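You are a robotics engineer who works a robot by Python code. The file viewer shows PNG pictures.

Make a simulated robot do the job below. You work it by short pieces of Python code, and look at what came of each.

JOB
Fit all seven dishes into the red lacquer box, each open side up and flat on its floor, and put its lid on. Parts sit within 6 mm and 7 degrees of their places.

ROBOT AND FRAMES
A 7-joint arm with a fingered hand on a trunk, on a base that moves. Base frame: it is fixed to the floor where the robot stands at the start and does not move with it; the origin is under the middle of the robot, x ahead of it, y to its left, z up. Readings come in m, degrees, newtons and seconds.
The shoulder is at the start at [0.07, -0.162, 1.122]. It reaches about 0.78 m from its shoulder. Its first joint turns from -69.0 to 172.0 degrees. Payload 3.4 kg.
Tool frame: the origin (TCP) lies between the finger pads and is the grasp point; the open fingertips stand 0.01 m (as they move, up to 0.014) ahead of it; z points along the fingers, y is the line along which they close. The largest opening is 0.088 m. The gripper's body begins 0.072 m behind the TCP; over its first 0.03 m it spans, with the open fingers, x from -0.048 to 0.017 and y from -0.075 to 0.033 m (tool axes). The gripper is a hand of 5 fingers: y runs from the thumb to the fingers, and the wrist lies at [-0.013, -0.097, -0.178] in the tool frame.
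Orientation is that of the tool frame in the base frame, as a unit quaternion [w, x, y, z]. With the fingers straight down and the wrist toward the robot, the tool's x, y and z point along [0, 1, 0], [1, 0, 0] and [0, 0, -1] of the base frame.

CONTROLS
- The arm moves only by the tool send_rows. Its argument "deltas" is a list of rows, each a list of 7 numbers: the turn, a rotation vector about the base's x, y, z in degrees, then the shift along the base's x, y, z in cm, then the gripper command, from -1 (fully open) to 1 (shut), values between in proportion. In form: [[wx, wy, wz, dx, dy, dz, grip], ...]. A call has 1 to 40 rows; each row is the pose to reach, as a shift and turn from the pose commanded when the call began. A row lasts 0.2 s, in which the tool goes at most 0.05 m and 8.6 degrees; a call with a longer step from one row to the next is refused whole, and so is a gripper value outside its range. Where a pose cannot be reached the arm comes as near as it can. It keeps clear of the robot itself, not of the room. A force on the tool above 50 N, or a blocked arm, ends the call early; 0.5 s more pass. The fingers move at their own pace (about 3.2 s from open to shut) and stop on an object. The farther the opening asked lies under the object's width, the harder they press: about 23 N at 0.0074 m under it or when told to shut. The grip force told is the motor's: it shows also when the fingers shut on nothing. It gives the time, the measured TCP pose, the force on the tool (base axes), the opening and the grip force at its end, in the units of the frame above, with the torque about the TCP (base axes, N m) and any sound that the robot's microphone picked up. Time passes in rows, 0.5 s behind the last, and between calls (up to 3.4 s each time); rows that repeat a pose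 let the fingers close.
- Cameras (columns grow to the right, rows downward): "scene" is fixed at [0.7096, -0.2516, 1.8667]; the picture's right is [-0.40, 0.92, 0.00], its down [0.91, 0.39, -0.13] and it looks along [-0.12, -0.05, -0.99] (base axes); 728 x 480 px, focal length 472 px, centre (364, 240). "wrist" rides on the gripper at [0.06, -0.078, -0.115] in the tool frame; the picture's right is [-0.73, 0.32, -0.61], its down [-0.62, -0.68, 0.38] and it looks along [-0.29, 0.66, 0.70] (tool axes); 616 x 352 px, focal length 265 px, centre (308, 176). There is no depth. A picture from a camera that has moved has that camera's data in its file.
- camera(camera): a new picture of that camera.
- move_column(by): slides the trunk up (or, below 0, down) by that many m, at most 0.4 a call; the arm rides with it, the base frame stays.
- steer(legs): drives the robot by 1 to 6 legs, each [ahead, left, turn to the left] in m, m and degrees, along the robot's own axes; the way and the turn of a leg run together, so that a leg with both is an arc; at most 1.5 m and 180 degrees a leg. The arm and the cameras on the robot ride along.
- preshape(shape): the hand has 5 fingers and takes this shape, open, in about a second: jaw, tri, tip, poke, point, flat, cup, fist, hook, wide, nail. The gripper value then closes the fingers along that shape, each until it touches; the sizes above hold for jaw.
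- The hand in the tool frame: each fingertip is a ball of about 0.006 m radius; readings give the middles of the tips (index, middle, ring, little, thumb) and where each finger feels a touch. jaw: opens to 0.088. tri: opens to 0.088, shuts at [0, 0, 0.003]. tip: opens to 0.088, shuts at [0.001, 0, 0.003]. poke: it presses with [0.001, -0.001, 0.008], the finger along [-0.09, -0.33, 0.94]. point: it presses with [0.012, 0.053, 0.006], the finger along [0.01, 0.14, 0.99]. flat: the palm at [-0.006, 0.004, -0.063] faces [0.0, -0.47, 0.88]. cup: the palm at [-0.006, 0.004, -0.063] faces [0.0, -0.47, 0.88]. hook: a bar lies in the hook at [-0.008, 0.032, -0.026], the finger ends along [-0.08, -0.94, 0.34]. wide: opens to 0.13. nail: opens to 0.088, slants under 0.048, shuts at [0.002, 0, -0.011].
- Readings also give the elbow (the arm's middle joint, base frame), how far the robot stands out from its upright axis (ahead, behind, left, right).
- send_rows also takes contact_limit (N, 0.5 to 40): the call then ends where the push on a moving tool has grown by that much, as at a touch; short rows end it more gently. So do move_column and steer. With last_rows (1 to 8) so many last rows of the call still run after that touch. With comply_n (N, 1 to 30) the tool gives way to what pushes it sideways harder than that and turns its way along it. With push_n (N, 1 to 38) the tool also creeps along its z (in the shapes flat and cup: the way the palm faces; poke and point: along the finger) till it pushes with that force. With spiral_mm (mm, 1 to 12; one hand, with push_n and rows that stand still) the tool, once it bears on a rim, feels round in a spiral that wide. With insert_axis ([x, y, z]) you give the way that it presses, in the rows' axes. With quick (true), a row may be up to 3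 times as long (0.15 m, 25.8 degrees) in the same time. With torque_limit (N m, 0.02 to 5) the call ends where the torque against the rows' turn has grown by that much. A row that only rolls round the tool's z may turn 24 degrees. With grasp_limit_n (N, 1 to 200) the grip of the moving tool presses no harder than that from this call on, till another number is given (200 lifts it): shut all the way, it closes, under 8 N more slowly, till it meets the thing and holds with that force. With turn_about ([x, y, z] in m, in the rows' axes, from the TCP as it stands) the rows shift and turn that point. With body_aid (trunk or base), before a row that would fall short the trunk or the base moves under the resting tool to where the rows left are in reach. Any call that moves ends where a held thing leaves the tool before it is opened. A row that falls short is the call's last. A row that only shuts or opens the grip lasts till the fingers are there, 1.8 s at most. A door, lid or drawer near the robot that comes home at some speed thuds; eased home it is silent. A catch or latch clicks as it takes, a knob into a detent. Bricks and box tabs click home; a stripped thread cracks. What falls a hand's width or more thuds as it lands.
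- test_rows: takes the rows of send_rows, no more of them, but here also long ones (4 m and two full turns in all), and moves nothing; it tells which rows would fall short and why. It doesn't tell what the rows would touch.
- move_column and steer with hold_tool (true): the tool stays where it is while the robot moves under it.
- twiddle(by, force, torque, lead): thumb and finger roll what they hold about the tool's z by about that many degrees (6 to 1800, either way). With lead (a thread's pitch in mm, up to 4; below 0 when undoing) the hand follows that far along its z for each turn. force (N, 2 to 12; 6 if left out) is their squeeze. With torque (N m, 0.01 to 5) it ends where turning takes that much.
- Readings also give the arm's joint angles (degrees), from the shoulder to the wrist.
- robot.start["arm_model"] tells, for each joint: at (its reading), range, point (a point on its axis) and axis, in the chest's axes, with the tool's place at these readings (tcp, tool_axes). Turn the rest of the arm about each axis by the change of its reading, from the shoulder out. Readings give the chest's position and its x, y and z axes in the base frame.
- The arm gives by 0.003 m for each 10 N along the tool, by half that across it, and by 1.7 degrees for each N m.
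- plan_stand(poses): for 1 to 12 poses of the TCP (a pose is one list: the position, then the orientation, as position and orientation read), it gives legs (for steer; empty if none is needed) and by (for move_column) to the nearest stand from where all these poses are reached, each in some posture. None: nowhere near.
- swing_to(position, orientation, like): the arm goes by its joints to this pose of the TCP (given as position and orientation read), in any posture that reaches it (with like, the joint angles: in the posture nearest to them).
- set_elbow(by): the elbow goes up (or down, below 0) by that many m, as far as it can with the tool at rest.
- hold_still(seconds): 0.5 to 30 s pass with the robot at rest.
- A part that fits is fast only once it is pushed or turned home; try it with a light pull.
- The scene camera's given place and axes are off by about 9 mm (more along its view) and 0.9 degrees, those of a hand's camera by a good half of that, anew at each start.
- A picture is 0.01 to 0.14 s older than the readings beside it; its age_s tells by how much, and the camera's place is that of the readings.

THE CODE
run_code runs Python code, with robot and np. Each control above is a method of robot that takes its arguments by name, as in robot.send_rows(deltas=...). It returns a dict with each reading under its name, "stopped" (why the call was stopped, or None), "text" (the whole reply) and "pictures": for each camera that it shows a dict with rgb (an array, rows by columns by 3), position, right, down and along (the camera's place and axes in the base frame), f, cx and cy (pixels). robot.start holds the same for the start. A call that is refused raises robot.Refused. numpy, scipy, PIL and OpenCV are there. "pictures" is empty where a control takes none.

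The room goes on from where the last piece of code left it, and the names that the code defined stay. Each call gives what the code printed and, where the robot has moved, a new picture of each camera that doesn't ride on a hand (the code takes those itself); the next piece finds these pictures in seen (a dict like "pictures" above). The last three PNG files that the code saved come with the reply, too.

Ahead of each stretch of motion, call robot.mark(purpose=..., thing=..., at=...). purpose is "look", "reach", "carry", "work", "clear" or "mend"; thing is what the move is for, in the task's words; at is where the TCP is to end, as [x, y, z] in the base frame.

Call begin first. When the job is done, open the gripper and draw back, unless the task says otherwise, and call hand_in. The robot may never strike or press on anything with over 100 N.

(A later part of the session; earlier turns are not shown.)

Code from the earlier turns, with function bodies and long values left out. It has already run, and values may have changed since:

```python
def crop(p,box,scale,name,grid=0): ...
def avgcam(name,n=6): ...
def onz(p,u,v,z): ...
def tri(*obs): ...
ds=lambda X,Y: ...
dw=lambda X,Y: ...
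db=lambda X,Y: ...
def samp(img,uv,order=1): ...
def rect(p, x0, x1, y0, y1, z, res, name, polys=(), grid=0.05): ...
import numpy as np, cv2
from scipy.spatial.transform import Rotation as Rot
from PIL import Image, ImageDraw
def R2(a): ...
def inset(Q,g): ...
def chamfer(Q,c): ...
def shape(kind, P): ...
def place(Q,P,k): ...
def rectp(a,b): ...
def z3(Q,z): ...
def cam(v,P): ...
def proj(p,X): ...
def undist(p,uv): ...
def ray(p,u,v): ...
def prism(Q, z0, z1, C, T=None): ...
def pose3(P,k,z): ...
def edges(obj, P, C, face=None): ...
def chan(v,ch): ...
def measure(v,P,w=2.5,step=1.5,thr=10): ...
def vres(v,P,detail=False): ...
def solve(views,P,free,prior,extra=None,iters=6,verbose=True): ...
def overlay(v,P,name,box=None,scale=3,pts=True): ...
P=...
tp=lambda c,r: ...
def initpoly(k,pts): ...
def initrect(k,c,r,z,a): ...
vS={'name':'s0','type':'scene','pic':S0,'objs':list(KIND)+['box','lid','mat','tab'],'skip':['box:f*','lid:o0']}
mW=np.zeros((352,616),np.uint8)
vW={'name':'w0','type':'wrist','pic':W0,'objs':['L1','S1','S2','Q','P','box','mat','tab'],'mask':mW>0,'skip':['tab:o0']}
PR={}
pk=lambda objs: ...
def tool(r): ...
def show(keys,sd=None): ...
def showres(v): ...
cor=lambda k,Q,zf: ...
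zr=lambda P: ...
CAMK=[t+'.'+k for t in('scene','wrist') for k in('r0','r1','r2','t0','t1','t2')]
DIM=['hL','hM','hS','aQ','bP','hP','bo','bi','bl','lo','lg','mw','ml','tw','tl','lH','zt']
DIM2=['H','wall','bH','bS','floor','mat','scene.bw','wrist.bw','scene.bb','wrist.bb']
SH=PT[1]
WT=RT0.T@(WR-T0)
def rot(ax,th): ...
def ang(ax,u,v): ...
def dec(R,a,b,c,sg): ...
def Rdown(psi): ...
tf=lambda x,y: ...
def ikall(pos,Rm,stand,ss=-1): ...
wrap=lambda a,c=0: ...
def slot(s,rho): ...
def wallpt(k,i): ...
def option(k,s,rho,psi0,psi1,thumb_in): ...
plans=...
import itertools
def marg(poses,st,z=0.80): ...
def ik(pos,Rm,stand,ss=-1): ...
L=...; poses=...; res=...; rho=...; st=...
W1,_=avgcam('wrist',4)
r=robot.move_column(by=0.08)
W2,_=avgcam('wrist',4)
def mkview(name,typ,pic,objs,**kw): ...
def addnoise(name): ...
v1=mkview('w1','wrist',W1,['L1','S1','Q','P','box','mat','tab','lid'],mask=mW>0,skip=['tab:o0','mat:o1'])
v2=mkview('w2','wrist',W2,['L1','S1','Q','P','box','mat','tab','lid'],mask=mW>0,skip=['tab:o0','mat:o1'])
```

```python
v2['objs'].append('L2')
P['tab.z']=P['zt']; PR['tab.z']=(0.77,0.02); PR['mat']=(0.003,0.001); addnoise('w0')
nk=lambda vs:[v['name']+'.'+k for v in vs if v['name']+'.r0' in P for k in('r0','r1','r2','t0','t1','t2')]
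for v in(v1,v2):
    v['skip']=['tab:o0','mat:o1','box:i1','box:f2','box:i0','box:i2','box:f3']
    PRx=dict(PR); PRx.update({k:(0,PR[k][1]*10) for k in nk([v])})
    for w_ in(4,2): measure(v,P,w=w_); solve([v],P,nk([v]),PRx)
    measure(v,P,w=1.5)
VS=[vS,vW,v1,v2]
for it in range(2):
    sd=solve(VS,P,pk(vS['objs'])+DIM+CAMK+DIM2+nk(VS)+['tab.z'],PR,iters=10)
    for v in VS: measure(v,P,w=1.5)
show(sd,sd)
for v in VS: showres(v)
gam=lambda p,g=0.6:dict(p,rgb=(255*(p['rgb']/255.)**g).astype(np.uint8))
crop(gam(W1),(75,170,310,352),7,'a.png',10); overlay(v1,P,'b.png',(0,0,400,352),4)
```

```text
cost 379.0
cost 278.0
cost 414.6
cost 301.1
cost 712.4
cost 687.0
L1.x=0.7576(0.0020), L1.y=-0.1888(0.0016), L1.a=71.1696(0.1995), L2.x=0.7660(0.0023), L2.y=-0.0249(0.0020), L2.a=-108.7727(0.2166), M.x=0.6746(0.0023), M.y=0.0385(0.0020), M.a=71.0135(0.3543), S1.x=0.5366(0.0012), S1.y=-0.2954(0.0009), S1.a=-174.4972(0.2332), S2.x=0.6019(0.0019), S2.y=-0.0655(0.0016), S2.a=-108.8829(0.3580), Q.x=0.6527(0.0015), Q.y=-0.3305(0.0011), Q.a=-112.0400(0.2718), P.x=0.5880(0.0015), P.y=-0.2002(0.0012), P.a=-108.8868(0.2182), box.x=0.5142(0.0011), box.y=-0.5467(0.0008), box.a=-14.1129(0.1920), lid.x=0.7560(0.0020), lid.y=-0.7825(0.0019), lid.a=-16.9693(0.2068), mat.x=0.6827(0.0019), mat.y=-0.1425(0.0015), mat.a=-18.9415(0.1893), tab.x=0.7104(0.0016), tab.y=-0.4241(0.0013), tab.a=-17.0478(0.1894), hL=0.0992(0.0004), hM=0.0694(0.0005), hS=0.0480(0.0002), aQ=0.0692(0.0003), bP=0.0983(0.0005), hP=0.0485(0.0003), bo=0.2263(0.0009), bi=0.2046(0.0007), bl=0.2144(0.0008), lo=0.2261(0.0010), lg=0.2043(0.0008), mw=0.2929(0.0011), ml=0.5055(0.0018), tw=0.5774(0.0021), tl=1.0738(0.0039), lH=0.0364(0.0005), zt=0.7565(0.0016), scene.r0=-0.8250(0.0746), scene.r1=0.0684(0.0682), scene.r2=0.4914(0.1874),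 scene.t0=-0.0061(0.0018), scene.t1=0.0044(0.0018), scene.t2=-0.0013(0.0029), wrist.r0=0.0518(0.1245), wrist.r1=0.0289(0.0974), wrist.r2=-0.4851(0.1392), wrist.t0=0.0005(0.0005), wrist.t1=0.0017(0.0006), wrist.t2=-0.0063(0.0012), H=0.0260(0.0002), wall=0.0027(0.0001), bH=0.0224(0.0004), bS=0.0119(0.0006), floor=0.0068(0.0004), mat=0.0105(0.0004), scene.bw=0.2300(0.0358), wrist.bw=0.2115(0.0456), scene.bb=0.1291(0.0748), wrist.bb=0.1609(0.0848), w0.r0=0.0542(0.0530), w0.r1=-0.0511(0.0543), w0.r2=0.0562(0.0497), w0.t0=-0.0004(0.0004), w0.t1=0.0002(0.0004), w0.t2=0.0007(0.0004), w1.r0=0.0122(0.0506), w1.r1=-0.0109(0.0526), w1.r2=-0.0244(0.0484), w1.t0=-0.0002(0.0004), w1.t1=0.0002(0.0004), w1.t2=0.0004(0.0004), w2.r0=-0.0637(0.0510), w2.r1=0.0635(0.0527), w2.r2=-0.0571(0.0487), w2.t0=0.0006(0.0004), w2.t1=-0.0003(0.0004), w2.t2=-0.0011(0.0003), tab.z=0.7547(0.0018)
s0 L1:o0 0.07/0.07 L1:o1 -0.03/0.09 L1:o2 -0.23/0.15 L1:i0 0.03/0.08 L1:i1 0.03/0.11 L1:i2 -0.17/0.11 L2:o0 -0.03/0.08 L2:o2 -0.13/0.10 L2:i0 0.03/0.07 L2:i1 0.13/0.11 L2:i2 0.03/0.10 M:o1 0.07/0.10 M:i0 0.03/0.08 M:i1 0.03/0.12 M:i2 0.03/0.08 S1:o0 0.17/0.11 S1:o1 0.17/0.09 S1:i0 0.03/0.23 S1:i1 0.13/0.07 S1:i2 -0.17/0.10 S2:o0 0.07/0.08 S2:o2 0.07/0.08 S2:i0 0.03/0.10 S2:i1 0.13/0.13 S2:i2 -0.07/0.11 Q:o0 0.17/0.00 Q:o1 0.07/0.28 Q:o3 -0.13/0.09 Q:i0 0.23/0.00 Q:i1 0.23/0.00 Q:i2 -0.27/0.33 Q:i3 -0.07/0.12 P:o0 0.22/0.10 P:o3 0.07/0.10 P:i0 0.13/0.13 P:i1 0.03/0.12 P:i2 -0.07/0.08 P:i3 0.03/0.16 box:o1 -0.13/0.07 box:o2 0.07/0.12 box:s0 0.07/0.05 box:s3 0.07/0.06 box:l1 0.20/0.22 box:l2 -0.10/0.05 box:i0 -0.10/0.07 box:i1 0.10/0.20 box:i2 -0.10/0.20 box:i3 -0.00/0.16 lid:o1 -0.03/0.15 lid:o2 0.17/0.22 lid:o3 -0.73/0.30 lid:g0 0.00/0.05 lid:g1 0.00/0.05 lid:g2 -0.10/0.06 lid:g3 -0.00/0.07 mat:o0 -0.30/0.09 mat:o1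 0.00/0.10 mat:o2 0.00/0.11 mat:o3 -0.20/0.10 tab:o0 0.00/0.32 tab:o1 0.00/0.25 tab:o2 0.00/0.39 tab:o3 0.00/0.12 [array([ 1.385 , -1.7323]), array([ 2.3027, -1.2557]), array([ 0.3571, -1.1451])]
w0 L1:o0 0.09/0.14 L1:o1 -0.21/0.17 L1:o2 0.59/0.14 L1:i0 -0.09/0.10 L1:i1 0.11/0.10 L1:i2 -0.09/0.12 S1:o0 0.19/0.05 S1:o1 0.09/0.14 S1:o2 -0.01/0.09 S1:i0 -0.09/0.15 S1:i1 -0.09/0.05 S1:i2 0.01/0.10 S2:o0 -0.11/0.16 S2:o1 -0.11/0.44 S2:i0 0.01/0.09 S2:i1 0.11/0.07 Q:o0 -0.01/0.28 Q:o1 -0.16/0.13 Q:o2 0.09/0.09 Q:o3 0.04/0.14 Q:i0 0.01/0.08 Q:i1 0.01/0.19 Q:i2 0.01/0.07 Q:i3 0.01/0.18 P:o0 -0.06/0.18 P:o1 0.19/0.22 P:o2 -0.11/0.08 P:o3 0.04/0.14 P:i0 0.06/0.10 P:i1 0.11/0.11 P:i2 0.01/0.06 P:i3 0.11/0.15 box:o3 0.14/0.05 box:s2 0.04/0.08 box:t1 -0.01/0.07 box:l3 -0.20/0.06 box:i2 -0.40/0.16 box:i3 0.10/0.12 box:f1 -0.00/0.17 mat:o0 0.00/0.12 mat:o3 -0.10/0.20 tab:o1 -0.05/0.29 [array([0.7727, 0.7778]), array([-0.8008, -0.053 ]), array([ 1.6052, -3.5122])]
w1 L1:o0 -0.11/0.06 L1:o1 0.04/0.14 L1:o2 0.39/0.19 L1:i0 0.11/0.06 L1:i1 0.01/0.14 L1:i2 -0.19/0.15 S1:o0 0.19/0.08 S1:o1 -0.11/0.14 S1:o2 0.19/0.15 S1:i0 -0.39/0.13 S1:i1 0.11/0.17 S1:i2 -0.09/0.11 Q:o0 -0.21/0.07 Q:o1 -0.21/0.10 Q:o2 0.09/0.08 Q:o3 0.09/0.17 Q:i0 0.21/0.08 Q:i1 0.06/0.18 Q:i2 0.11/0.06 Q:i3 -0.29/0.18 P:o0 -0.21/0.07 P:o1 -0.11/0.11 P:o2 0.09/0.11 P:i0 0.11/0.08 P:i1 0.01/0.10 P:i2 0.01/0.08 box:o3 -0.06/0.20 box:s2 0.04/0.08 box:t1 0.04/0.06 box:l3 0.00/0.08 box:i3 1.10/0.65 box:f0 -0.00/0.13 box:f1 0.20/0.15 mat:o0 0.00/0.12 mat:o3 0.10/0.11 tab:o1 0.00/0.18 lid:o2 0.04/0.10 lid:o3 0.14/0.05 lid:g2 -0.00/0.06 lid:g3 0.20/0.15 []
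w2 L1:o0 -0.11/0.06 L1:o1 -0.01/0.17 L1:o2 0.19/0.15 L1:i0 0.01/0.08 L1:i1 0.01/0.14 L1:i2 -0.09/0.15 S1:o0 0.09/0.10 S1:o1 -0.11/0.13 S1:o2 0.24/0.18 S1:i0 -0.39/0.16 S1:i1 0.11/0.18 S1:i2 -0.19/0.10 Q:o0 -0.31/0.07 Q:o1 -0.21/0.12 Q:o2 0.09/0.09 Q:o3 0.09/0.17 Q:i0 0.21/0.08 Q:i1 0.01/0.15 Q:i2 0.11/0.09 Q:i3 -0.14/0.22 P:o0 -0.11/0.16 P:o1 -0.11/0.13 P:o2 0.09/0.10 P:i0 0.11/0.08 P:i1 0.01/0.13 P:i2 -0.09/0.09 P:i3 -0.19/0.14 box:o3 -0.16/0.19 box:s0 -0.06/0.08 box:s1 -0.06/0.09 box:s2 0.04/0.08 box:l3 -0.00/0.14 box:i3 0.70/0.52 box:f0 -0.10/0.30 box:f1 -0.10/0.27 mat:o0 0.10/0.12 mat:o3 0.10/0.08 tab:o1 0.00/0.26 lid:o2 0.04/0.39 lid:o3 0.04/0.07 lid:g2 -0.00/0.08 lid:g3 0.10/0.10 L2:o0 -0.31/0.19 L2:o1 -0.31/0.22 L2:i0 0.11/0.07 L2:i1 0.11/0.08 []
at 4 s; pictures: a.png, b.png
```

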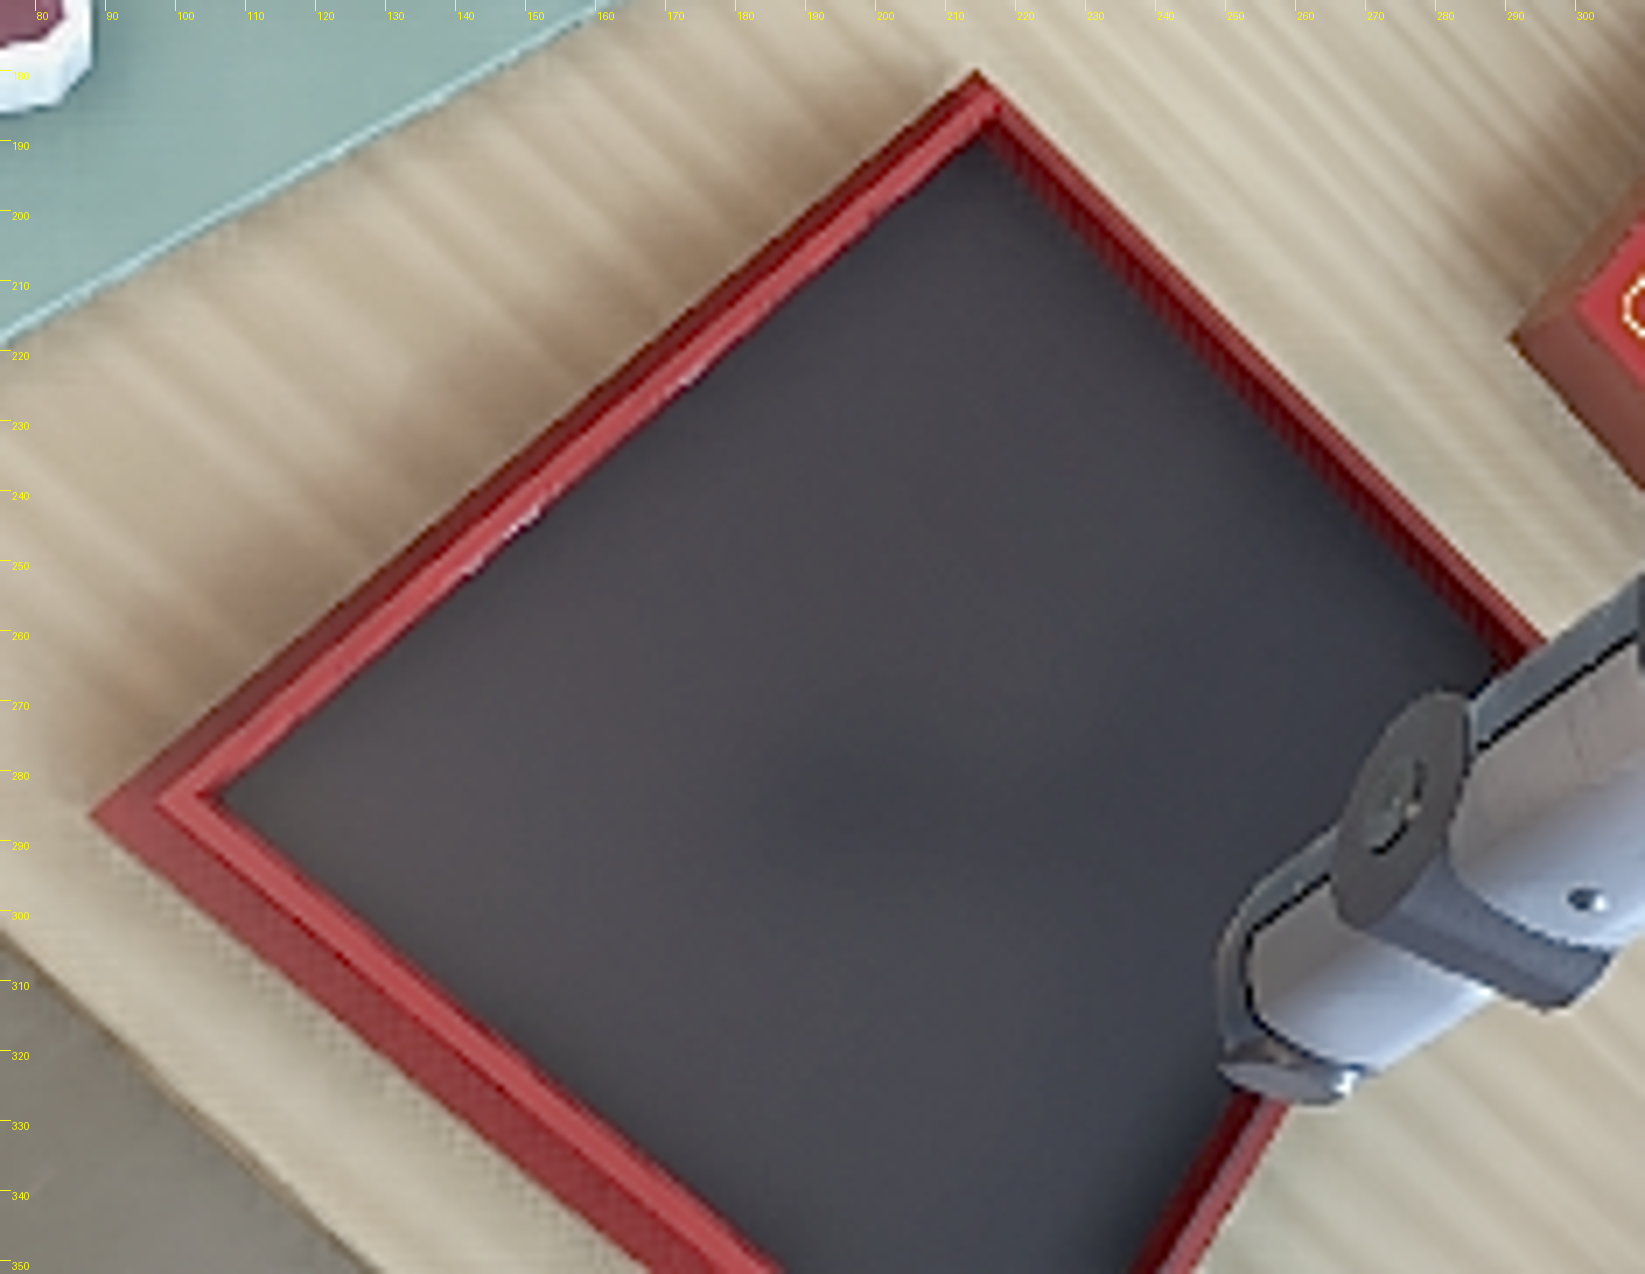

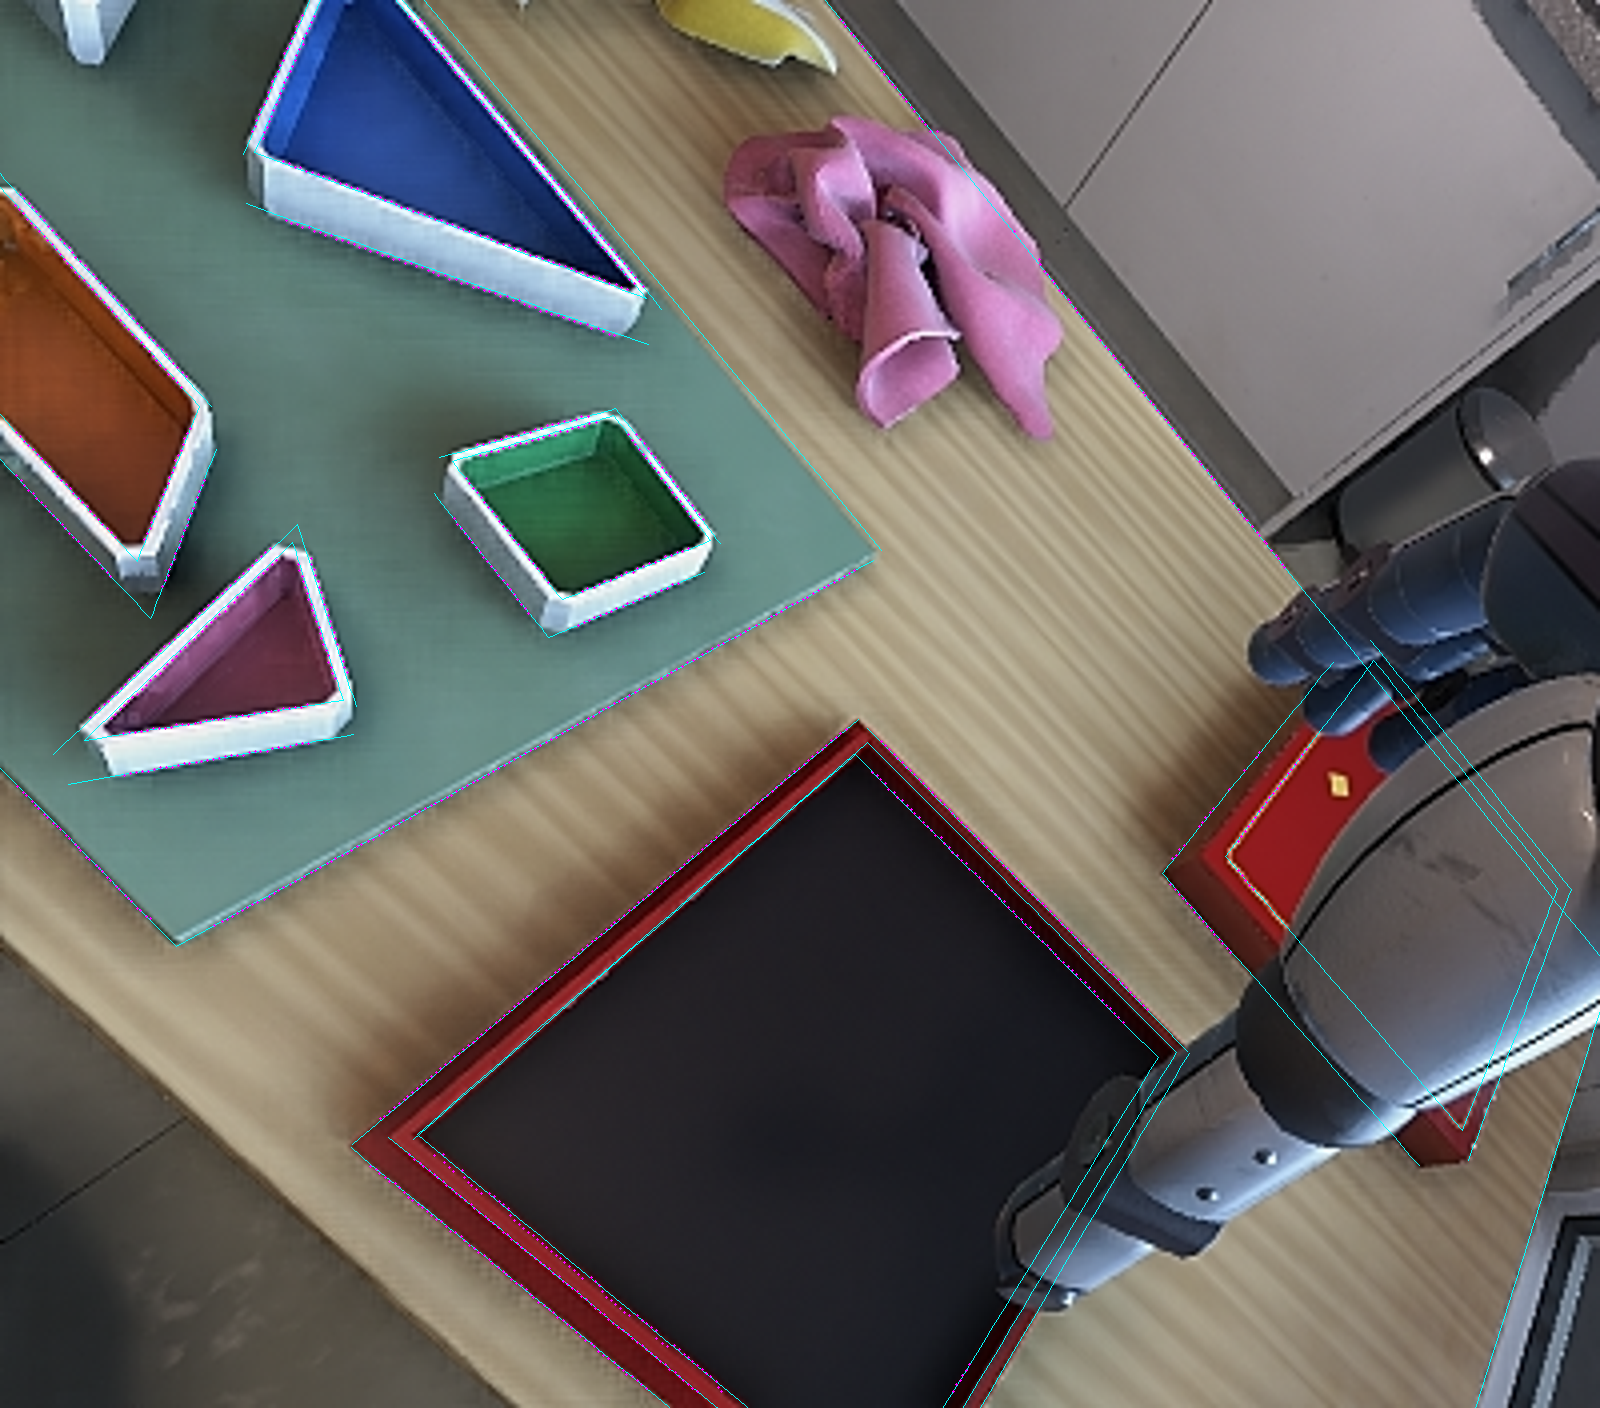

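```python
def profplot(items,name,W_=520,H_=230):
    cols=3; rows=(len(items)+cols-1)//cols; im=Image.new('RGB',(cols*W_,rows*H_),'white'); d=ImageDraw.Draw(im)
    for j,(title,xs,pr) in enumerate(items):
        ox,oy=(j%cols)*W_,(j//cols)*H_; X=ox+10+(xs-xs[0])/(xs[-1]-xs[0])*(W_-20)
        for x in np.arange(np.ceil(xs[0]/2)*2,xs[-1],2):
            xx=np.interp(x,xs,X); d.line([xx,oy+15,xx,oy+H_-20],fill=(225,225,225)); d.text((xx-8,oy+H_-18),'%d'%x,fill='black')
        for k,c in enumerate(('red','green','blue')): d.line(list(zip(X,oy+H_-20-pr[:,k]*(H_-35)/220)),fill=c)
        d.text((ox+10,oy+2),title,fill='black')
    im.save(name)
def boxprof(v,i,z=None,lo=-0.08,hi=0.08):
    c=cam(v,P); Rm,t=pose3(P,'box',P['zt']); n=np.array([(0,-1,0),(1,0,0),(0,1,0),(-1,0,0)][i]); e=np.cross([0,0,1],n)
    xs=np.arange(88,122,0.1); ss=np.linspace(lo,hi,120)
    X=(xs[None,:,None]/1000*n+ss[:,None,None]*e+[0,0,P['bH']])@Rm.T+t; uv=proj(c,X); Hh,Ww=c['rgb'].shape[:2]
    ok=((uv[...,0]>1)&(uv[...,0]<Ww-1)&(uv[...,1]>1)&(uv[...,1]<Hh-1)).all(1); uv=uv[ok]
    if v.get('mask') is not None and len(uv): uv=uv[~v['mask'][uv[...,1].astype(int),uv[...,0].astype(int)].any(1)]
    if len(uv)<3: return None
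    Cl=Rm.T@(c['position']-t); tan=(Cl@n-0.102)/(Cl[2]-P['bH'])
    return ('%s edge %d tan %.3f px/mm %.2f'%(v['name'],i,tan,np.linalg.norm(uv[:,0]-uv[:,-1],axis=1).mean()/34),xs,samp(c['rgb'],uv,3).mean(0))
profplot([x for v in VS for i in range(4) for x in [boxprof(v,i)] if x],'a.png')
```

```text
at 4 s; pictures: a.png
```

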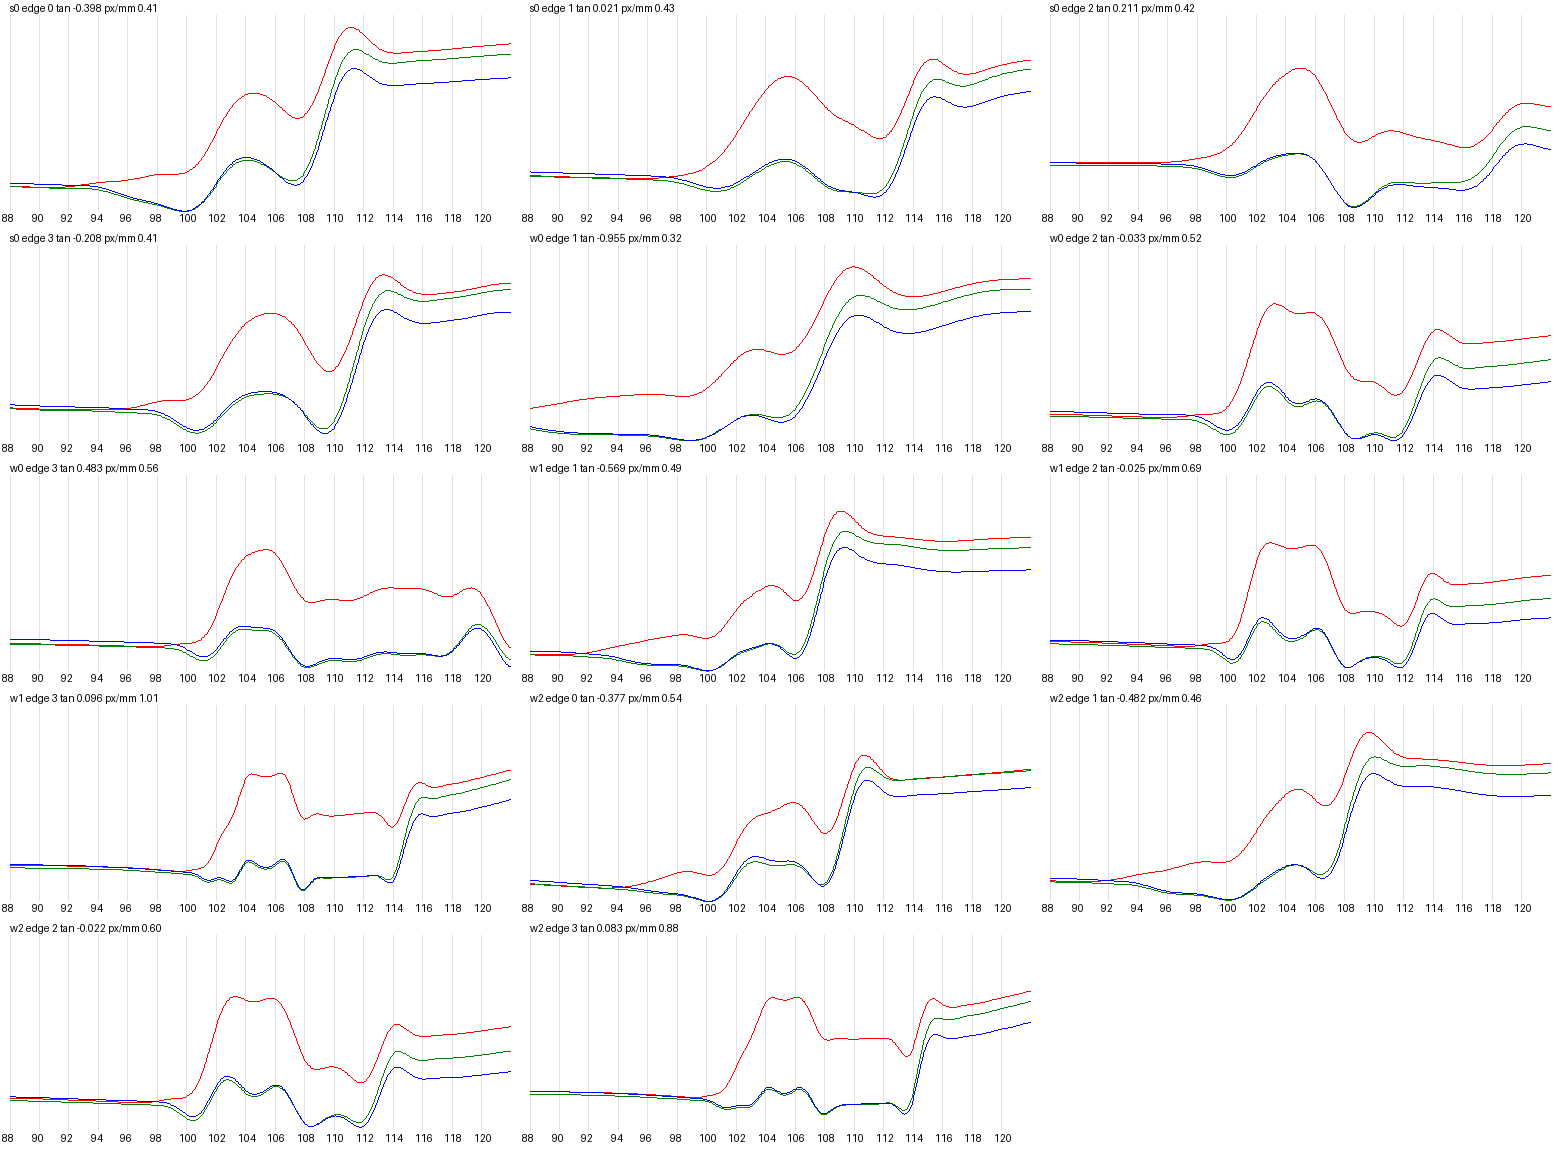

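```python
robot.mark(purpose='reach',thing='large blue triangular dish',at=[0.785,-0.065,0.85])
r=robot.preshape(shape='tri'); print(r['text']); last=r
from scipy.interpolate import PchipInterpolator
gv=lambda w_:float(np.clip(1-2*w_/0.088,-1,1))
def psi_of(Rm): return np.degrees(np.arctan2(Rm[1,1],Rm[0,1]))
def bez(C,s):
    C=np.array(C,float)[None].repeat(len(s),0); s=s[:,None,None]
    while C.shape[1]>1: C=C[:,:-1]*(1-s)+C[:,1:]*s
    return C[:,0]
def rounded(Wp,rad):
    Wp=[np.array(w_,float) for w_ in Wp]; pts=[Wp[0]]
    for i in range(1,len(Wp)-1):
        a,b,c=Wp[i-1],Wp[i],Wp[i+1]; la,lc=np.linalg.norm(a-b),np.linalg.norm(c-b)
        if la<1e-6 or lc<1e-6: continue
        ra=min(rad,la*0.5); rc=min(rad,lc*0.5)
        pts+=list(bez([b+(a-b)*ra/la,b,b+(c-b)*rc/lc],np.linspace(0,1,20)))
    pts.append(Wp[-1]); return np.array(pts)
sm=lambda s:(lambda x:x*x*(3-2*x))(np.clip(s,0,1))
def mkrows(Wp,R1,g0,g1=None,v=0.035,wmax=7,rad=0.06,rs=(0,1),gs=(0,1),nmin=3,hold=0):
    p0,R0=tool(last); pts=rounded([p0]+list(Wp),rad); d=np.r_[0,np.cumsum(np.linalg.norm(np.diff(pts,axis=0),axis=1))]
    rv=np.degrees(Rot.from_matrix(R1@R0.T).as_rotvec()) if R1 is not None else np.zeros(3)
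    g1=g0 if g1 is None else g1
    for n in range(nmin,41):
        s=sm(np.arange(n+1)/n); X=np.stack([np.interp(s*d[-1],d,pts[:,k]) for k in range(3)],1)-p0
        a=s if rs==(0,1) else 0.5*sm((s-rs[0])/(rs[1]-rs[0]))+0.5*np.clip((s-rs[0])/(rs[1]-rs[0]),0,1); Wv=a[:,None]*rv
        if np.linalg.norm(np.diff(X,axis=0),axis=1).max()<=v and np.linalg.norm(np.diff(Wv,axis=0),axis=1).max()<=wmax: break
    G=g0+(g1-g0)*np.clip((np.arange(n+1)/n-gs[0])/(gs[1]-gs[0]),0,1)
    rows=np.concatenate([Wv,X*100,G[:,None]],1)[1:].tolist()
    return rows+[rows[-1]]*hold
def send(rows,quiet=False,**kw):
    global last
    last=robot.send_rows(deltas=rows,**kw)
    if not quiet: print(last['text'])
    return last
(g0,ps0),(g1,ps1),wi=option('L2','A',270,-64,31,1); print(g0,ps0,g1,ps1,wi)
zrim=P['zt']+P['mat']+P['H']; print(zrim)
rows=mkrows([(*g0,0.98),(*g0,zrim+0.045)],Rdown(ps0),-1,gv(0.03),rad=0.2,v=0.045)
print(len(rows)); t_=robot.test_rows(deltas=rows); print(t_)
ST=(0.194,-0.020,-4.9,1.2008)
for z in(0.84,0.785): print(ik((*g0,z),Rdown(ps0),ST))
Wt,_=avgcam('wrist',3); crop(gam(Wt),(0,0,616,352),2,'a.png')
```

```text
clock: 4.4
position: [0.4732, -0.4891, 1.1696]
orientation: [-0.002, 0.737, 0.676, 0.0]
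force: [-0.5, 0.9, -0.4]
moment: [-0.04, 0.02, 0.01]
grip_width: 0.0866
grip_force: 0.1
shape: tri
fingertips: [[0.0066, 0.0484, 0.0018], [-0.0066, 0.0499, 0.0031], [-0.0211, -0.0071, -0.0426], [-0.0315, -0.007, -0.0464], [-0.0005, -0.05, 0.0007]]
joint angles: [48.2, 125.7, -41.0, 113.5, 117.3, -55.0, -2.0]
elbow: [0.1181, -0.4385, 1.3263]
trunk travel left (down, up): [-0.688, 0.252]
robot x, y, heading: [0.1973, -0.0202, -4.9]
stands out: [0.381, 0.261, 0.261, 0.515]
chest position: [0.1933, -0.0196, 1.2008]
chest axes: [[0.9964, -0.0845, 0.0005], [0.0845, 0.9964, 0.0024], [-0.0007, -0.0024, 1.0]]
[ 0.7861 -0.0656] -63.77268651395042 [ 0.5365 -0.5895] 30.887098196637737 1
0.7929523571398608
23
{'stopped': None, 'text': 'would fall short: row 13, 14, 15, 16, 17, 18, 19, 20, 21, 22, 23 (row 13: joint 2, 6 at its end (1 is at the shoulder); short by 0.012 m and 1.0 degrees; another posture of the arm reaches the last pose; with body_aid the robot looks for a place from which the rows are in reach)\nfingertips at the last pose, as now bent (base frame): [[0.815, -0.105, 0.837], [0.803, -0.112, 0.836], [0.765, -0.067, 0.881], [0.756, -0.071, 0.886], [0.765, -0.019, 0.838]]', 'would fall short': 'row 13, 14, 15, 16, 17, 18, 19, 20, 21, 22, 23 (row 13: joint 2, 6 at its end (1 is at the shoulder); short by 0.012 m and 1.0 degrees; another posture of the arm reaches the last pose; with body_aid the robot looks for a place from which the rows are in reach)', 'fingertips at the last pose, as now bent (base frame)': [[0.815, -0.105, 0.837], [0.803, -0.112, 0.836], [0.765, -0.067, 0.881], [0.756, -0.071, 0.886], [0.765, -0.019, 0.838]], 'pictures': {}}
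(np.float64(8.925856571893377), array([  84.3816,  -13.5257, -138.0741,   42.3469,   87.3566,  -72.0384,  123.2938]), array([ 0.5499, -0.1191,  1.1508]))
None
at 4 s; pictures: scene, a.png
```

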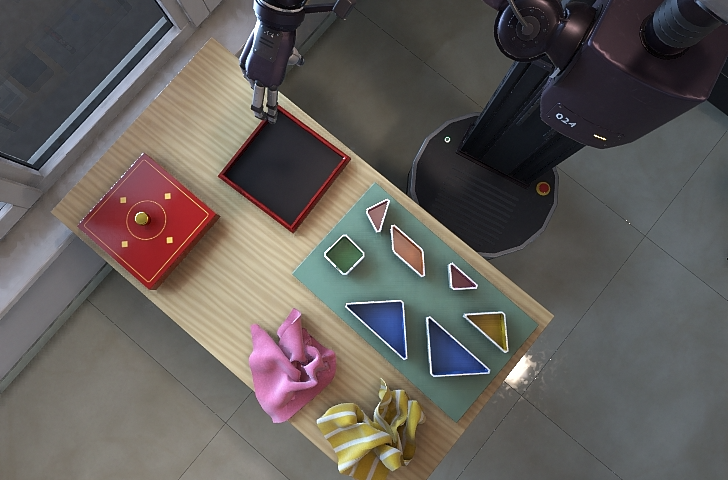

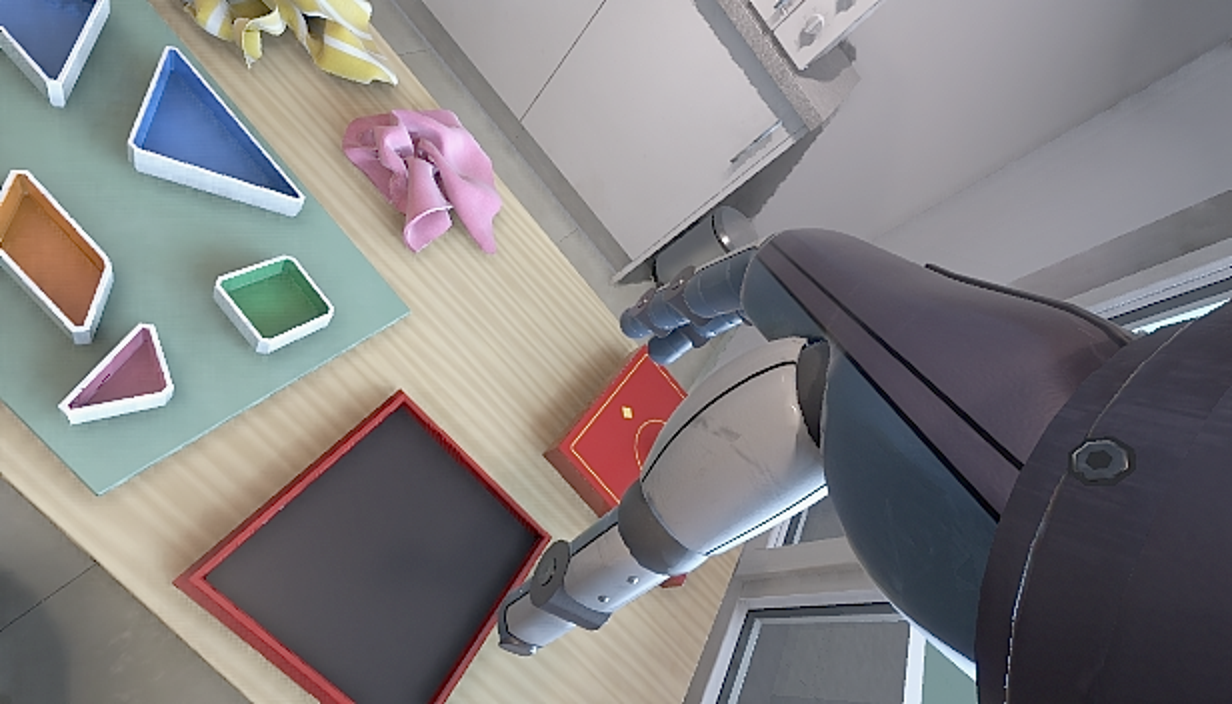

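```python
rho,L=plans['270c']
poses=[x for k,s,a,b,t in L for x in option(k,s,rho,a,b,t)[:2]]
for cz in(1.14,1.16,1.18,1.2):
    st=(0.194,-0.02,-4.9,cz); print(cz,np.round(marg(poses,st,0.785)),np.round(marg(poses,st,0.83)))
def quat(Rm): q=Rot.from_matrix(Rm).as_quat(); return [q[3],q[0],q[1],q[2]]
def onerow(p,Rm,g=0):
    p0,R0=tool(last); return [*np.degrees(Rot.from_matrix(Rm@R0.T).as_rotvec()),*((np.array(p)-p0)*100),g]
print(robot.test_rows(deltas=[onerow((*g0,0.785),Rdown(ps0))])['text'])
print(robot.plan_stand(poses=[[*g0,0.785,*quat(Rdown(ps0))],[*g1,0.78,*quat(Rdown(ps1))]])['text'])
B=rot(np.array([0,0,1.]),np.radians(-4.9))
for g_,ps_ in((g0,ps0),(g1,ps1)): print(np.linalg.norm(B.T@(np.array([*g_,0.785])+Rdown(ps_)@WT-[0.194,-0.02,1.2008])-SH))
```

```text
1.14 [29. 56.  8. 24. 10. 26. 26. 31. 28. 42. 22. 14. 26. 22.  9. 23.] [26. 51.  7. 23.  9. 21. 21. 23. 23. 41. 20.  6. 25. 16.  9. 19.]
1.16 [29. 60.  9. 24. 10. 29. 27. 35. 31. 42. 22. 16. 26. 24. 10. 26.] [26. 55.  8. 23.  9. 23. 24. 25. 25. 41. 20. 12. 27. 18.  9. 20.]
1.18 [30. 61.  8. 23. 11. 31. 28. 36. 34. 42. 24. 18. 28. 25.  9. 29.] [28. 56.  7. 23. 10. 26. 26. 29. 27. 42. 22. 14. 26. 21.  9. 23.]
1.2 [ 33.  61. -99.  21.  12.  34.  29.  36.  37.  42.  26.  20.  29.  27.  11.  31.] [29. 60.  9. 24. 10. 28. 26. 35. 30. 42. 22. 16. 26. 23. 10. 26.]
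every row is in reach
fingertips at the last pose, as now bent (base frame): [[0.815, -0.105, 0.784], [0.803, -0.112, 0.783], [0.765, -0.067, 0.828], [0.756, -0.071, 0.833], [0.765, -0.019, 0.785]]
legs: [[0.0, -0.075, 0.0], [0.0, 0.0, 30.0]]
by: -0.2
0.5730375350387099
0.5634070787138552
at 4 s; pictures: scene
```

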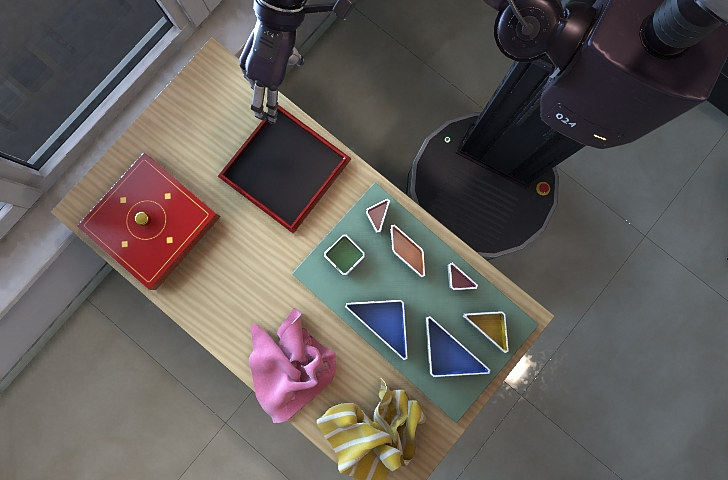

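```python
tail=[onerow((*g0,0.783),Rdown(ps0)),onerow((*g0,0.85),Rdown(ps0)),onerow((*g1,0.85),Rdown(ps1)),onerow((*g1,0.778),Rdown(ps1))]
for nm,Wp,rs in[('straight',[(*g0,zrim+0.04)],(0,1)),('b',[(*g0,zrim+0.08),(*g0,zrim+0.04)],(0,1)),('c',[(0.55,-0.42,0.92),(*g0,zrim+0.06),(*g0,zrim+0.04)],(0,1))]:
    rows=mkrows(Wp,Rdown(ps0),-1,gv(0.03),rad=0.2,v=0.045,rs=rs)
    print(nm,len(rows),robot.test_rows(deltas=rows+tail)['text'].split('\n')[0])
```

```text
straight 21 would fall short: row 13, 14, 15, 16, 17, 18, 19, 20, 21, 22, 23, 24, 25 (row 13: joint 1, 2 at its end (1 is at the shoulder); short by 0.031 m and 3.0 degrees; another posture of the arm reaches the last pose; with body_aid the robot looks for a place from which the rows are in reach)
b 22 would fall short: row 13, 14, 15, 16, 17, 18, 19, 20, 21, 22, 23, 24, 25, 26 (row 13: joint 1, 2 at its end (1 is at the shoulder); short by 0.011 m and 1.0 degrees; another posture of the arm reaches the last pose; with body_aid the robot looks for a place from which the rows are in reach)
c 23 every row is in reach
at 4 s; pictures: scene
```

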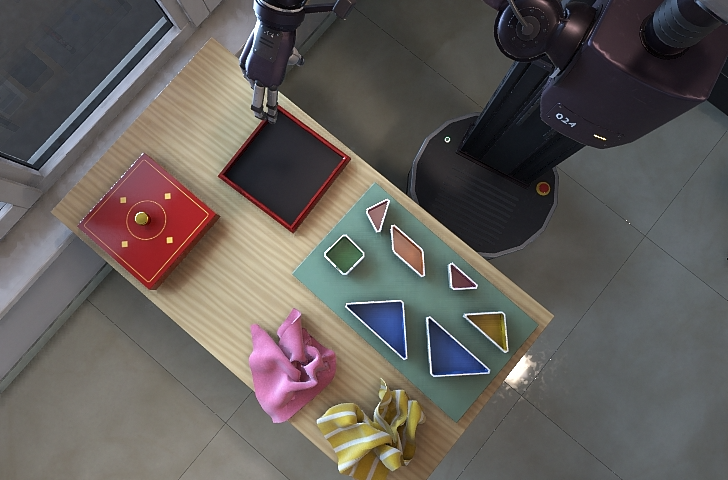

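```python
robot.mark(purpose='reach',thing='large blue triangular dish',at=[float(g0[0]),float(g0[1]),0.787])
G=gv(0.028)
rows=mkrows([(0.55,-0.42,0.92),(*g0,zrim+0.06),(*g0,zrim+0.04)],Rdown(ps0),-1,G,rad=0.2,v=0.045,gs=(0,0.8))
r3=send(rows); print(r3['pictures'].keys())
W3,_=avgcam('wrist',4); S3,_=avgcam('scene',4)
v3=mkview('w3','wrist',W3,['L2','L1','mat','Q'])
overlay(v3,P,'a.png',None,3); crop(S3,(330,180,530,400),5,'b.png',10)
```

```text
clock: 10.6
position: [0.787, -0.0631, 0.8332]
orientation: [-0.001, 0.973, 0.231, 0.0]
force: [1.0, -0.2, 0.0]
moment: [-0.02, 0.0, 0.01]
grip_width: 0.0285
grip_force: 0.2
shape: tri
fingertips: [[0.0069, 0.0201, 0.0025], [-0.0069, 0.0195, 0.0036], [-0.0208, -0.0058, -0.0466], [-0.0303, -0.0075, -0.0523], [0.0002, -0.0211, 0.0026]]
joint angles: [76.6, -9.4, -116.5, 40.4, 64.7, -80.2, 120.3]
elbow: [0.5453, -0.1327, 1.1182]
joints allow a turn about the tool's z of: [10.0, -90.0]
trunk travel left (down, up): [-0.688, 0.252]
robot x, y, heading: [0.1973, -0.0202, -4.9]
stands out: [0.63, 0.261, 0.261, 0.261]
chest position: [0.195, -0.0185, 1.2024]
chest axes: [[0.9964, -0.0845, -0.0012], [0.0845, 0.9964, 0.0005], [0.0011, -0.0006, 1.0]]
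dict_keys([])
at 11 s; pictures: scene, a.png, b.png
```

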